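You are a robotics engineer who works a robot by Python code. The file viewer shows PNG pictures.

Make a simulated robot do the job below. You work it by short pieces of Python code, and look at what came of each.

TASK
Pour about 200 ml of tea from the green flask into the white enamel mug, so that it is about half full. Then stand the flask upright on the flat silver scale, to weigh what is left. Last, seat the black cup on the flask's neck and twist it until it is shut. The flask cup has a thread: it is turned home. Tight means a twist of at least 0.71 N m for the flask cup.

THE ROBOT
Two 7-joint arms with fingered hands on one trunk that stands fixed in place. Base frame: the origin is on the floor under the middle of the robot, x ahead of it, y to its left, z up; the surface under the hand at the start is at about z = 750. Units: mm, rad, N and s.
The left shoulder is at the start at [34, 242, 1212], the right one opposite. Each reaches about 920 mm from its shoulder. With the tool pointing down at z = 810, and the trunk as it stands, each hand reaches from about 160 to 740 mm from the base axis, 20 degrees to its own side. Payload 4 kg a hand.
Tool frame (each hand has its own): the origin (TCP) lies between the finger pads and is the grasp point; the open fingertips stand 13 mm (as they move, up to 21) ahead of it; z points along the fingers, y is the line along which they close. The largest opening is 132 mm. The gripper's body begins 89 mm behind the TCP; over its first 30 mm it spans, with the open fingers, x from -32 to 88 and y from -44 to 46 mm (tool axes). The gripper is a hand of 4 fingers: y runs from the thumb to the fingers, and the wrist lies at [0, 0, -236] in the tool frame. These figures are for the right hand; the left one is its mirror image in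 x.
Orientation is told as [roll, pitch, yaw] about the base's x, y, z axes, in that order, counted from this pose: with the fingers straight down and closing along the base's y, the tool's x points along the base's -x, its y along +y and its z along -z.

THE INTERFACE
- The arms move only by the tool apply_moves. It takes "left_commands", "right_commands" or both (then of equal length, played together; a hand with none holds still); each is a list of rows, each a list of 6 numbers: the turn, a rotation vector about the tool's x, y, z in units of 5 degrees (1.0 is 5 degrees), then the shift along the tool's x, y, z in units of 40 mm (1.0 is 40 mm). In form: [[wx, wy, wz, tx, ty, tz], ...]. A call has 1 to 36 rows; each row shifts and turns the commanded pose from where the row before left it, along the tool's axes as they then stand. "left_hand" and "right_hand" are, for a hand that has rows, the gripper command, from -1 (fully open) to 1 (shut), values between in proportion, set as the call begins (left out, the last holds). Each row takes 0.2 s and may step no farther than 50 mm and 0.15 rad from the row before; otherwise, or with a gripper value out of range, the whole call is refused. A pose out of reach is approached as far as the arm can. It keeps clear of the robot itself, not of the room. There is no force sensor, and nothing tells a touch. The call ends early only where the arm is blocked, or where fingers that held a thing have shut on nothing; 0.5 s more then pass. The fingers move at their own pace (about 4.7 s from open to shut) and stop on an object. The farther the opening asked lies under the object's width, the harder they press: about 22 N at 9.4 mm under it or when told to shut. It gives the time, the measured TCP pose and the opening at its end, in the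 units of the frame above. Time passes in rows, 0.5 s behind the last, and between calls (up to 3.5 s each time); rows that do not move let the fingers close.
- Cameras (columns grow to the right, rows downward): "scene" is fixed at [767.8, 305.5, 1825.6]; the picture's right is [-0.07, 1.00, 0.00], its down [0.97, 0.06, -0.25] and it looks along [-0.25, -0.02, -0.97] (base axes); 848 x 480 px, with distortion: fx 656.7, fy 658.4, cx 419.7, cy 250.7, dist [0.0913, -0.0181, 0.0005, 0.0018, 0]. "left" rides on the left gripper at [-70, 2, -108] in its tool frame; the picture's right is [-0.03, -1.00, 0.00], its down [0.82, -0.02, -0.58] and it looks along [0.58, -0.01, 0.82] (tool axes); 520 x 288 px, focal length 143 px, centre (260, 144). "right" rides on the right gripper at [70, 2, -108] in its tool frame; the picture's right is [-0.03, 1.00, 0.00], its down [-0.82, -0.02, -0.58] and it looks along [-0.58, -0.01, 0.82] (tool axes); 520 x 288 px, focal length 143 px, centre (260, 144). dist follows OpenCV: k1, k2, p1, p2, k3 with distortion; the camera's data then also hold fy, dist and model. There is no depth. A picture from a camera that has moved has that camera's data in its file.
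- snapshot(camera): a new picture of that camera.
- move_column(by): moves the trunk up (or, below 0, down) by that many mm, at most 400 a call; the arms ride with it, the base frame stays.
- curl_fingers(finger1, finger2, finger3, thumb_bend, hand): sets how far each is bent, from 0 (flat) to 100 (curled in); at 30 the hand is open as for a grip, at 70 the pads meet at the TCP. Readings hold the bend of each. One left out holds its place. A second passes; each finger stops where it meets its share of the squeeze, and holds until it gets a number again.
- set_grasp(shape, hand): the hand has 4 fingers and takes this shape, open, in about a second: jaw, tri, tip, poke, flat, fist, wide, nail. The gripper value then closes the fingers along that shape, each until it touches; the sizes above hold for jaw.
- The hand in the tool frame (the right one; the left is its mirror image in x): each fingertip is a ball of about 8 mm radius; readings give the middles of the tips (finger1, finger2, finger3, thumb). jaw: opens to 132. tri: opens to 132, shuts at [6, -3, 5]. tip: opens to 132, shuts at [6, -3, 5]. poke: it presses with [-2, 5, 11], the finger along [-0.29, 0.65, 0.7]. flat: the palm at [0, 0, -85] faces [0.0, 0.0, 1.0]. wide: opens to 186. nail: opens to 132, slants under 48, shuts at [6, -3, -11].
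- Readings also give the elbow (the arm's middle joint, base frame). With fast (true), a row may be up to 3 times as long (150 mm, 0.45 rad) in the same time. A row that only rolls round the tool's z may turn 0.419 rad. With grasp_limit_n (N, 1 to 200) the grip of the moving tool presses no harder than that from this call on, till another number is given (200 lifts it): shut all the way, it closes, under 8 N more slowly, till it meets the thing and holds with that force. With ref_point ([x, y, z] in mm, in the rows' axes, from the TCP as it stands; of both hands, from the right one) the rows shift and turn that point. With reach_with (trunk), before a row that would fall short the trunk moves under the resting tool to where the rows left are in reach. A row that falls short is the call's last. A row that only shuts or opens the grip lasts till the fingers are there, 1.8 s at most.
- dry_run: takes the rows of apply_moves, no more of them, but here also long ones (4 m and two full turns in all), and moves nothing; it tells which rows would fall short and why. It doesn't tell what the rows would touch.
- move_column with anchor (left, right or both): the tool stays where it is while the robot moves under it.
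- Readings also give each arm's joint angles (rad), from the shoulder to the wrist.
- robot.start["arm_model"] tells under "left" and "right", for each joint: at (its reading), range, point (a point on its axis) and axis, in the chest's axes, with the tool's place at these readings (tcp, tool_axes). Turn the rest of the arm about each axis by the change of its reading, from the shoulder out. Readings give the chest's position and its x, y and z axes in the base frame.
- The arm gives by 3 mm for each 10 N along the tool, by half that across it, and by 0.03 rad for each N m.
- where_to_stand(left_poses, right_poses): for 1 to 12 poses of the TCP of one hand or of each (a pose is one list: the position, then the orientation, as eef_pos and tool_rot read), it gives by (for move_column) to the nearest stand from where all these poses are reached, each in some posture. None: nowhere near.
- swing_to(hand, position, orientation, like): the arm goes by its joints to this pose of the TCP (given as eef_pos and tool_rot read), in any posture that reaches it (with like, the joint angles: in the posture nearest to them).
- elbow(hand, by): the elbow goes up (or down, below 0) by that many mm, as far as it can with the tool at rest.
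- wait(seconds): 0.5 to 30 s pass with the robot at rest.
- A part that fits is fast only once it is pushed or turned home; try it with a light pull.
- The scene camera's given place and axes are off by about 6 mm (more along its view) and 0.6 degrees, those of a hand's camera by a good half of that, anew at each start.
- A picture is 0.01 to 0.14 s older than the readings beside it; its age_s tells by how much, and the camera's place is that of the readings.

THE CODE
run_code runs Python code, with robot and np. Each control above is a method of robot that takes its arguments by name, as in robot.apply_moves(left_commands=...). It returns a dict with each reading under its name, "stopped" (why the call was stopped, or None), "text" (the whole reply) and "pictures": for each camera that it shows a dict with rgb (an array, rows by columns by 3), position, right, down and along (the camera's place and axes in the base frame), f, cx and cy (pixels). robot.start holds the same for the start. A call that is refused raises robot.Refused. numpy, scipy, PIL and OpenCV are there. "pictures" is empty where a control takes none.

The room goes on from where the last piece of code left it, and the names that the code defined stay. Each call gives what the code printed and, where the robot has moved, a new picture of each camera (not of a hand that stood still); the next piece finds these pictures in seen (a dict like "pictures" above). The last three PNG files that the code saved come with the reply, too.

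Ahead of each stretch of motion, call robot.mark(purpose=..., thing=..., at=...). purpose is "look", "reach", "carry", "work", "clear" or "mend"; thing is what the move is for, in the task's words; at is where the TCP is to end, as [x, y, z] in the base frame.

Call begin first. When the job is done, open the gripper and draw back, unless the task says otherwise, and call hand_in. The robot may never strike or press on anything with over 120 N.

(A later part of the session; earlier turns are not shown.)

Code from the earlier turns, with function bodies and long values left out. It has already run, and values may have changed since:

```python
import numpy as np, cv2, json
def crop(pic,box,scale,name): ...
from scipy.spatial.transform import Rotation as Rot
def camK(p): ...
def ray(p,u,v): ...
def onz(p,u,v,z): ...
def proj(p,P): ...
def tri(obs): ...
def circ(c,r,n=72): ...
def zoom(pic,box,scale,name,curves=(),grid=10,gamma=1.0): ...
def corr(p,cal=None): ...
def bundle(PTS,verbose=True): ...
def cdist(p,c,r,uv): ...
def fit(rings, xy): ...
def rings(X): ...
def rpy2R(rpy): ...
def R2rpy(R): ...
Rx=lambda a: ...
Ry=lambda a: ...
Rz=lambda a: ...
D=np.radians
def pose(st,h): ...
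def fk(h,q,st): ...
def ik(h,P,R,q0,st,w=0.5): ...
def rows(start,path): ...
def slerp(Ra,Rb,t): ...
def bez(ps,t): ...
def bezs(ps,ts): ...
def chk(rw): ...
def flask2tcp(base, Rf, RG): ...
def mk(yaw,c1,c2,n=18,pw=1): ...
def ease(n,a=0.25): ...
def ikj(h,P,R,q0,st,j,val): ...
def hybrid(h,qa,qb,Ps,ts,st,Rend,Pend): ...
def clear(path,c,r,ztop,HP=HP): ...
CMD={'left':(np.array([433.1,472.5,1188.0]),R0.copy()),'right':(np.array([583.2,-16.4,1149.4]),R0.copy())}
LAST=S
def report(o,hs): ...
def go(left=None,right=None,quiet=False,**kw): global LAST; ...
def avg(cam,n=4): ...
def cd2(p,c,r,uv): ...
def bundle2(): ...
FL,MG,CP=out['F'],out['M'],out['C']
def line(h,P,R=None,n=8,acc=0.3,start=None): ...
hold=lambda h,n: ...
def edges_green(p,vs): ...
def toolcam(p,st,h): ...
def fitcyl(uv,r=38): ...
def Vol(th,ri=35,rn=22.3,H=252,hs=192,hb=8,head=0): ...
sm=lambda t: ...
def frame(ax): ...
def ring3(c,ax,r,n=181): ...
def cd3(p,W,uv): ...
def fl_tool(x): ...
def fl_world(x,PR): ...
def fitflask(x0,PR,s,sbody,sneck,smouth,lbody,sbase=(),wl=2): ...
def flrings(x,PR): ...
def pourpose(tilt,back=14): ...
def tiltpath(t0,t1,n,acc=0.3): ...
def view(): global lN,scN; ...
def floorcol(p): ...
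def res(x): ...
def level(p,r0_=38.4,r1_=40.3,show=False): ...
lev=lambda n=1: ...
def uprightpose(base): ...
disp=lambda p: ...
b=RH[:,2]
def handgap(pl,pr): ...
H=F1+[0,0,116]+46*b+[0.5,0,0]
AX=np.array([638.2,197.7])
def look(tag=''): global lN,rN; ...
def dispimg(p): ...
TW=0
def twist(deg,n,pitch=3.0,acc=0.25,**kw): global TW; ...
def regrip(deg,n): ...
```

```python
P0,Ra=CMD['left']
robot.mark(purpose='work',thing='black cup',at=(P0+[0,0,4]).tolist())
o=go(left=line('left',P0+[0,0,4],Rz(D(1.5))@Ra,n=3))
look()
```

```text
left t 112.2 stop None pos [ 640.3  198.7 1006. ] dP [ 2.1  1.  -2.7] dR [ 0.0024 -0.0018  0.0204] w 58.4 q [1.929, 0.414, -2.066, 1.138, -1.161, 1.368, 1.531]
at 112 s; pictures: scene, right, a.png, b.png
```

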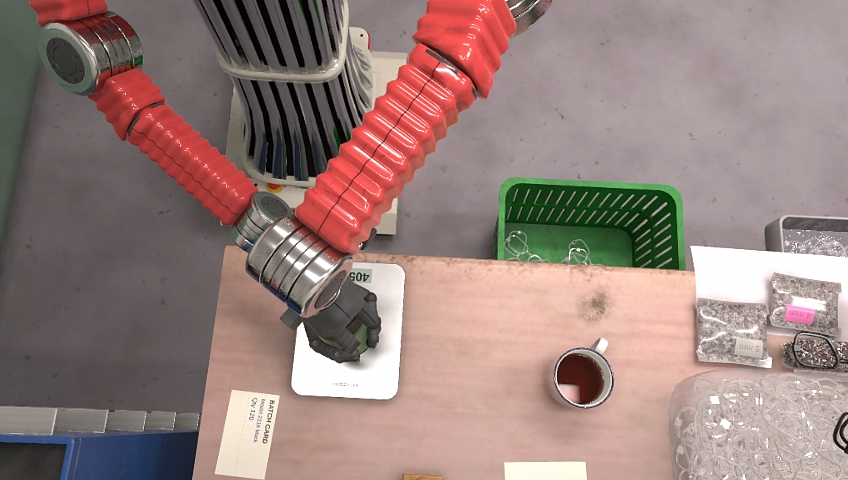

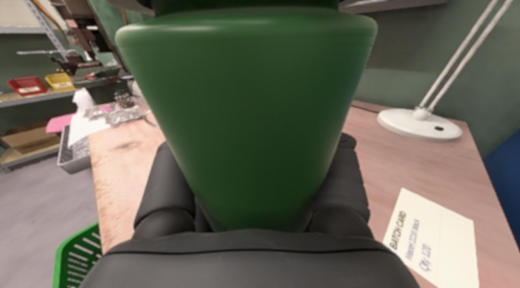

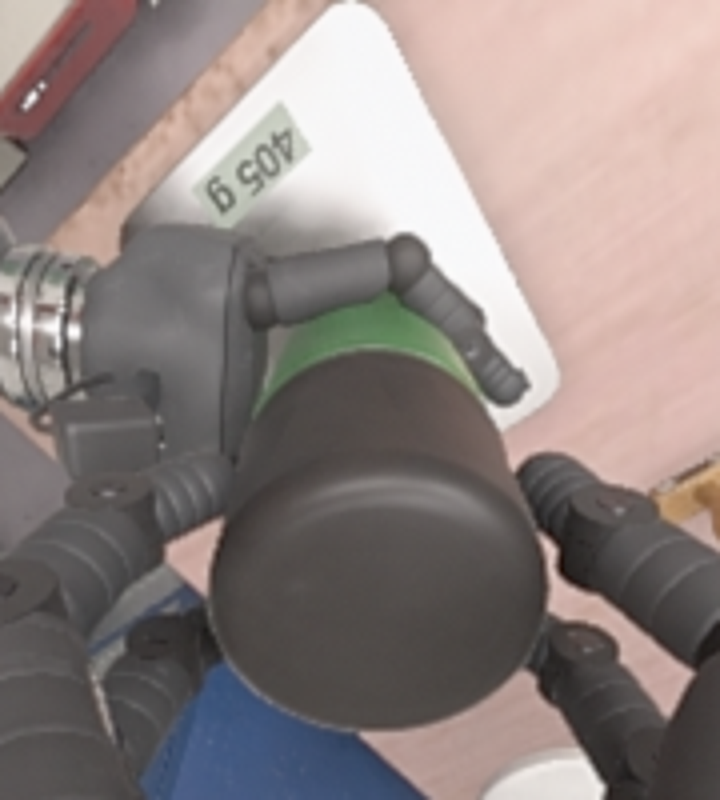

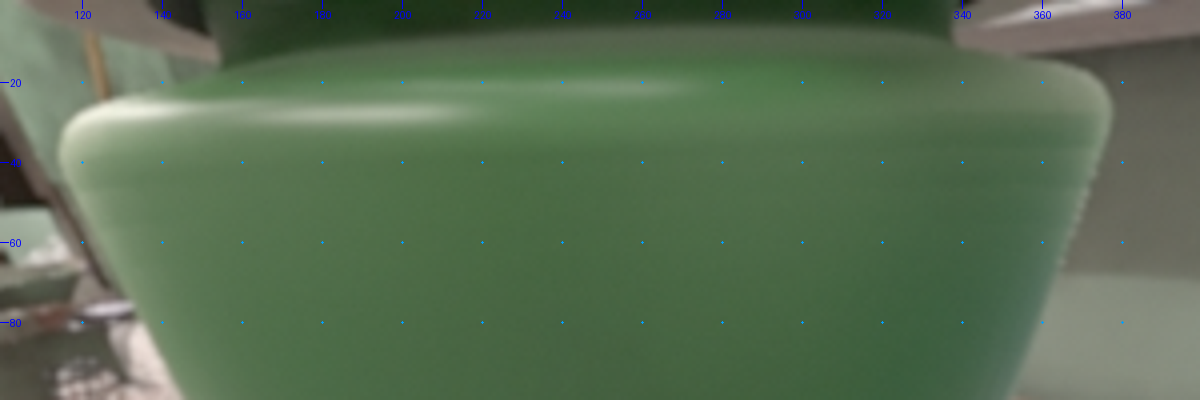

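```python
P0,Ra=CMD['left'];EL=np.array([540.,330,1120]);ER=H-200*b
pathL=hold('left',5)+[(p_,Ra) for p_ in bezs([P0,P0+[0,0,90],P0+[0,0,120],EL],ease(12,0.35))]
t=robot.dry_run(left_commands=rows(CMD['left'],pathL))['text'];print(t[:40])
t2=robot.dry_run(right_commands=rows(CMD['right'],line('right',ER,n=11,acc=0.4)))['text'];print(t2[:40])
if t.startswith('every') and t2.startswith('every'):
    robot.mark(purpose='clear',thing='black cup',at=EL.tolist())
    o=go(left=pathL,right=hold('right',17),left_hand=-1,right_hand=-1)
    if o['right_gripper_width']>105:
        robot.mark(purpose='clear',thing='green flask',at=ER.tolist())
        o=go(right=line('right',ER,n=11,acc=0.4))
scN=avg('scene');rN=avg('right')
zoom(corr(scN),(200,230,680,440),3,'a.png',grid=0)
zoom(corr(rN),(190,0,330,180),6,'b.png',grid=0,gamma=.7)
print(level(scN,38.4,38.3,True))
```

```text
every row is in reach
left fingertips at
every row is in reach
right fingertips a
left t 118.3 stop None pos [ 541.6  331.5 1122. ] dP [1.6 1.5 2. ] dR [ 0.0012  0.0016 -0.0016] w 131.6 q [2.26, 0.831, -2.105, 1.524, -1.159, 1.559, 1.475]
right t 118.3 stop None pos [667.1 232.5 884.6] dP [-1.9  1.5  1.6] dR [0.     0.0018 0.    ] w 131.6 q [0.878, -0.113, -1.257, 0.843, 1.34, 0.267, 1.012]
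right t 120.8 stop None pos [526.6  89.1 884.2] dP [-1.  -0.5  1.2] dR [-0.0005  0.0048 -0.0008] w 131.6 q [0.089, 0.035, -0.515, 1.73, 1.047, -0.316, 0.597]
[793. 793. 794. 793. 794. 793. 793. 788. 787. 787. 787. 791. 791.]
(np.float64(792.8), 182)
at 121 s; pictures: scene, right, left, a.png, b.png
```

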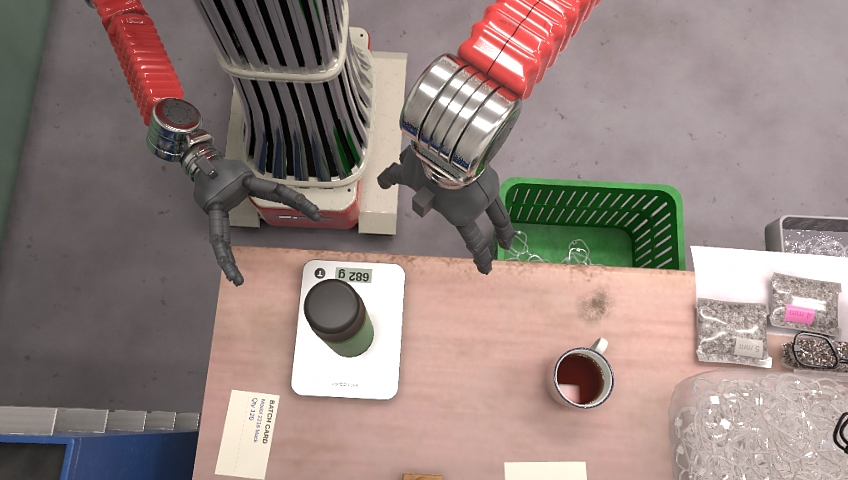

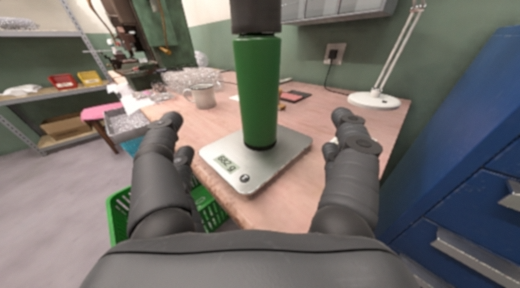

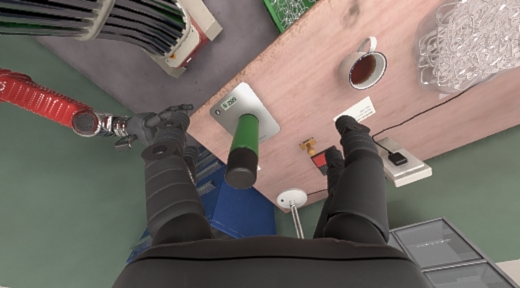

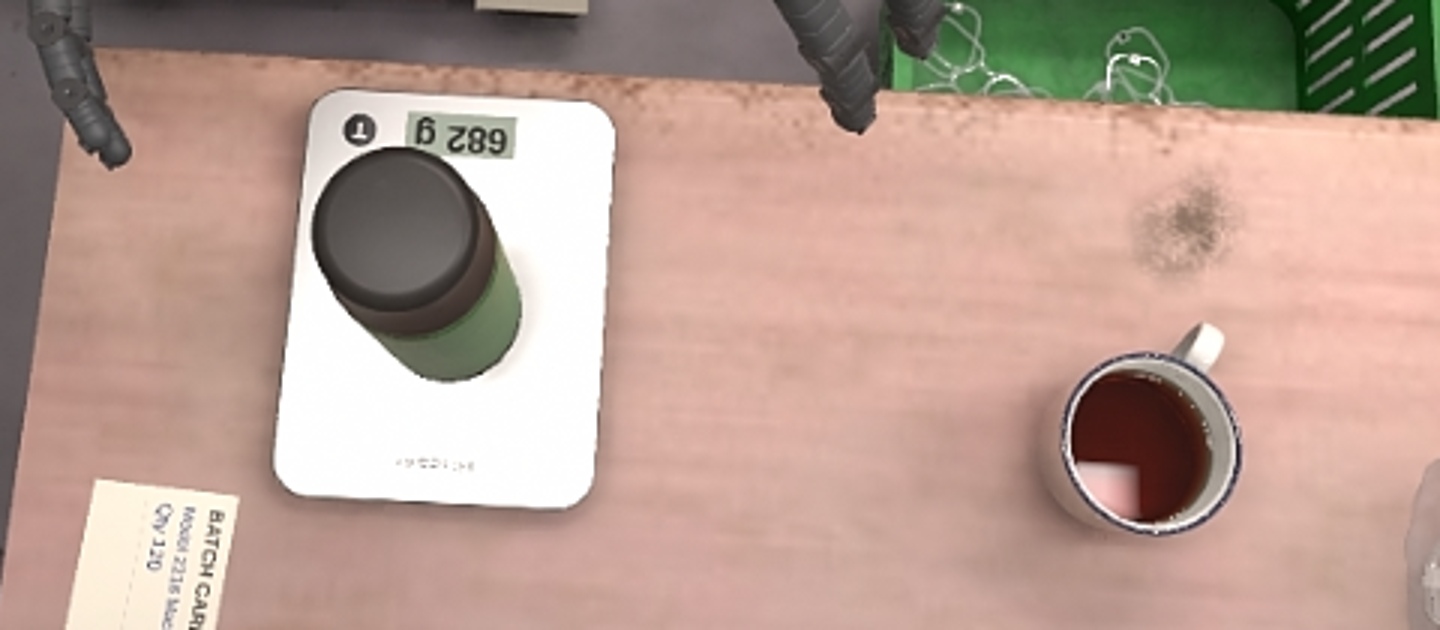

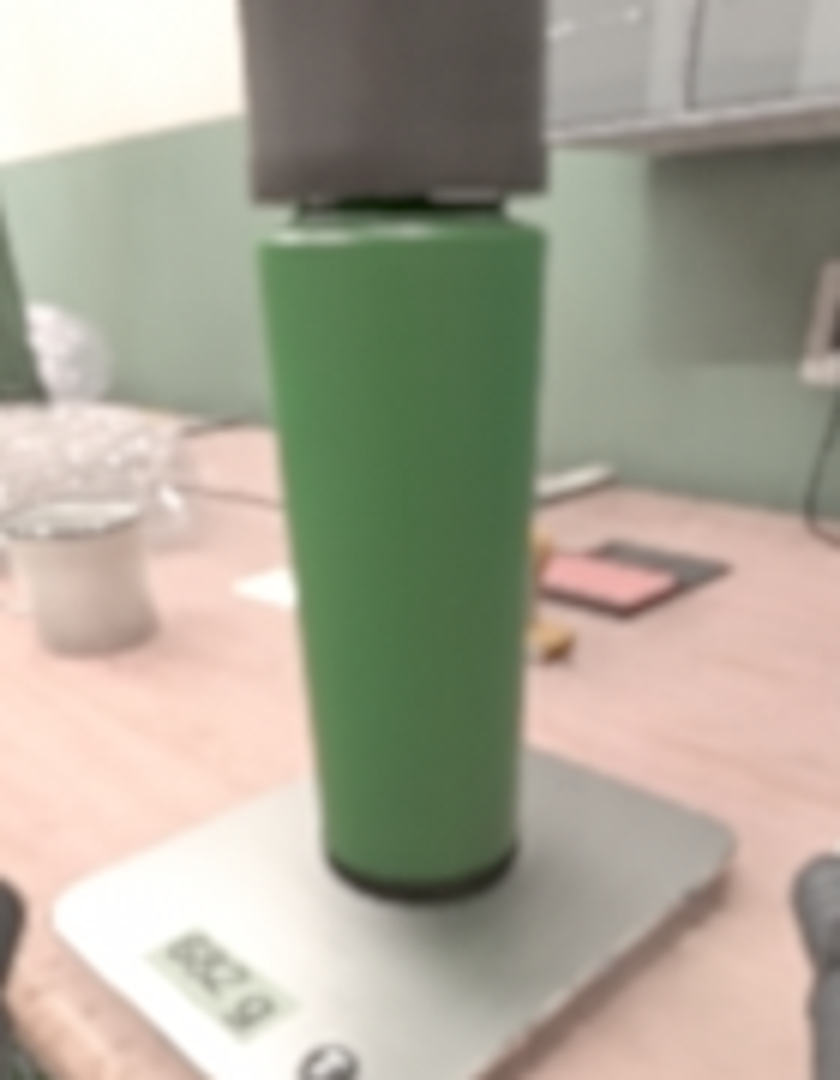

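```python
lN=avg('left')
zoom(corr(lN),(335,30,400,100),14,'a.png',[circ([MG[0],MG[1],z],r_) for z,r_ in((796.6,38.35),(826,44.6))],grid=0)
```

```text
at 121 s; pictures: a.png
```

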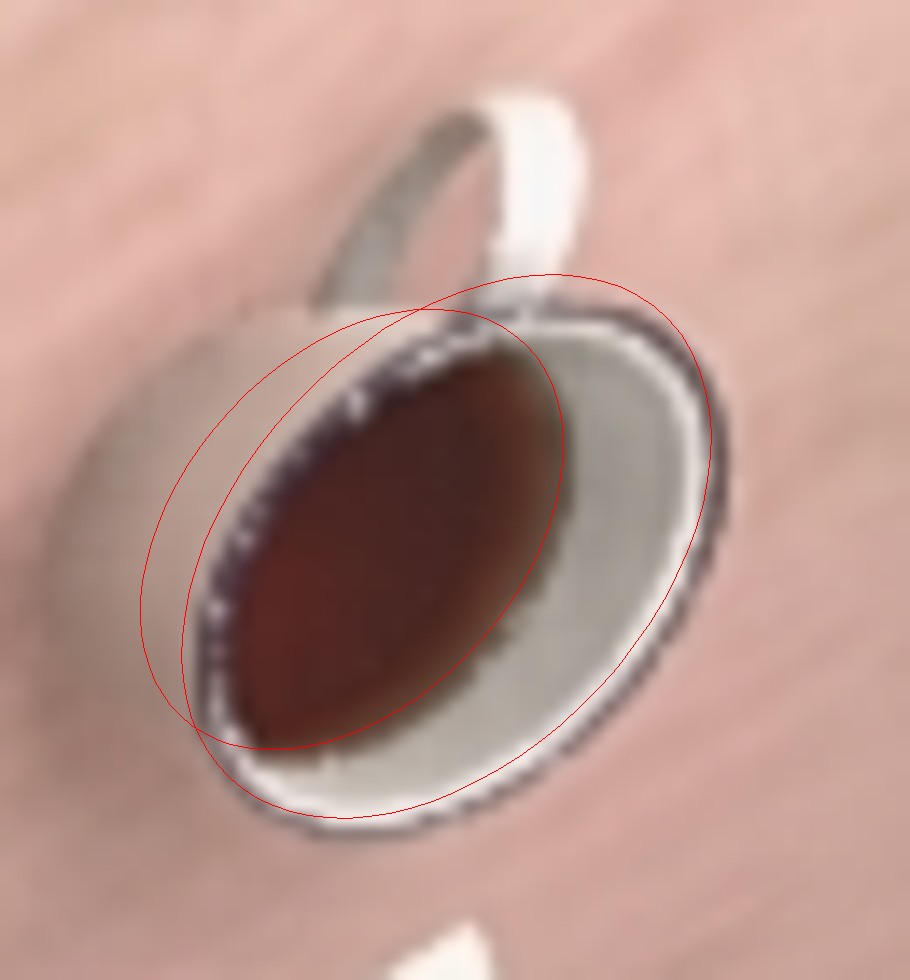

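Request:
hand_in()

```text
Handed in.
```

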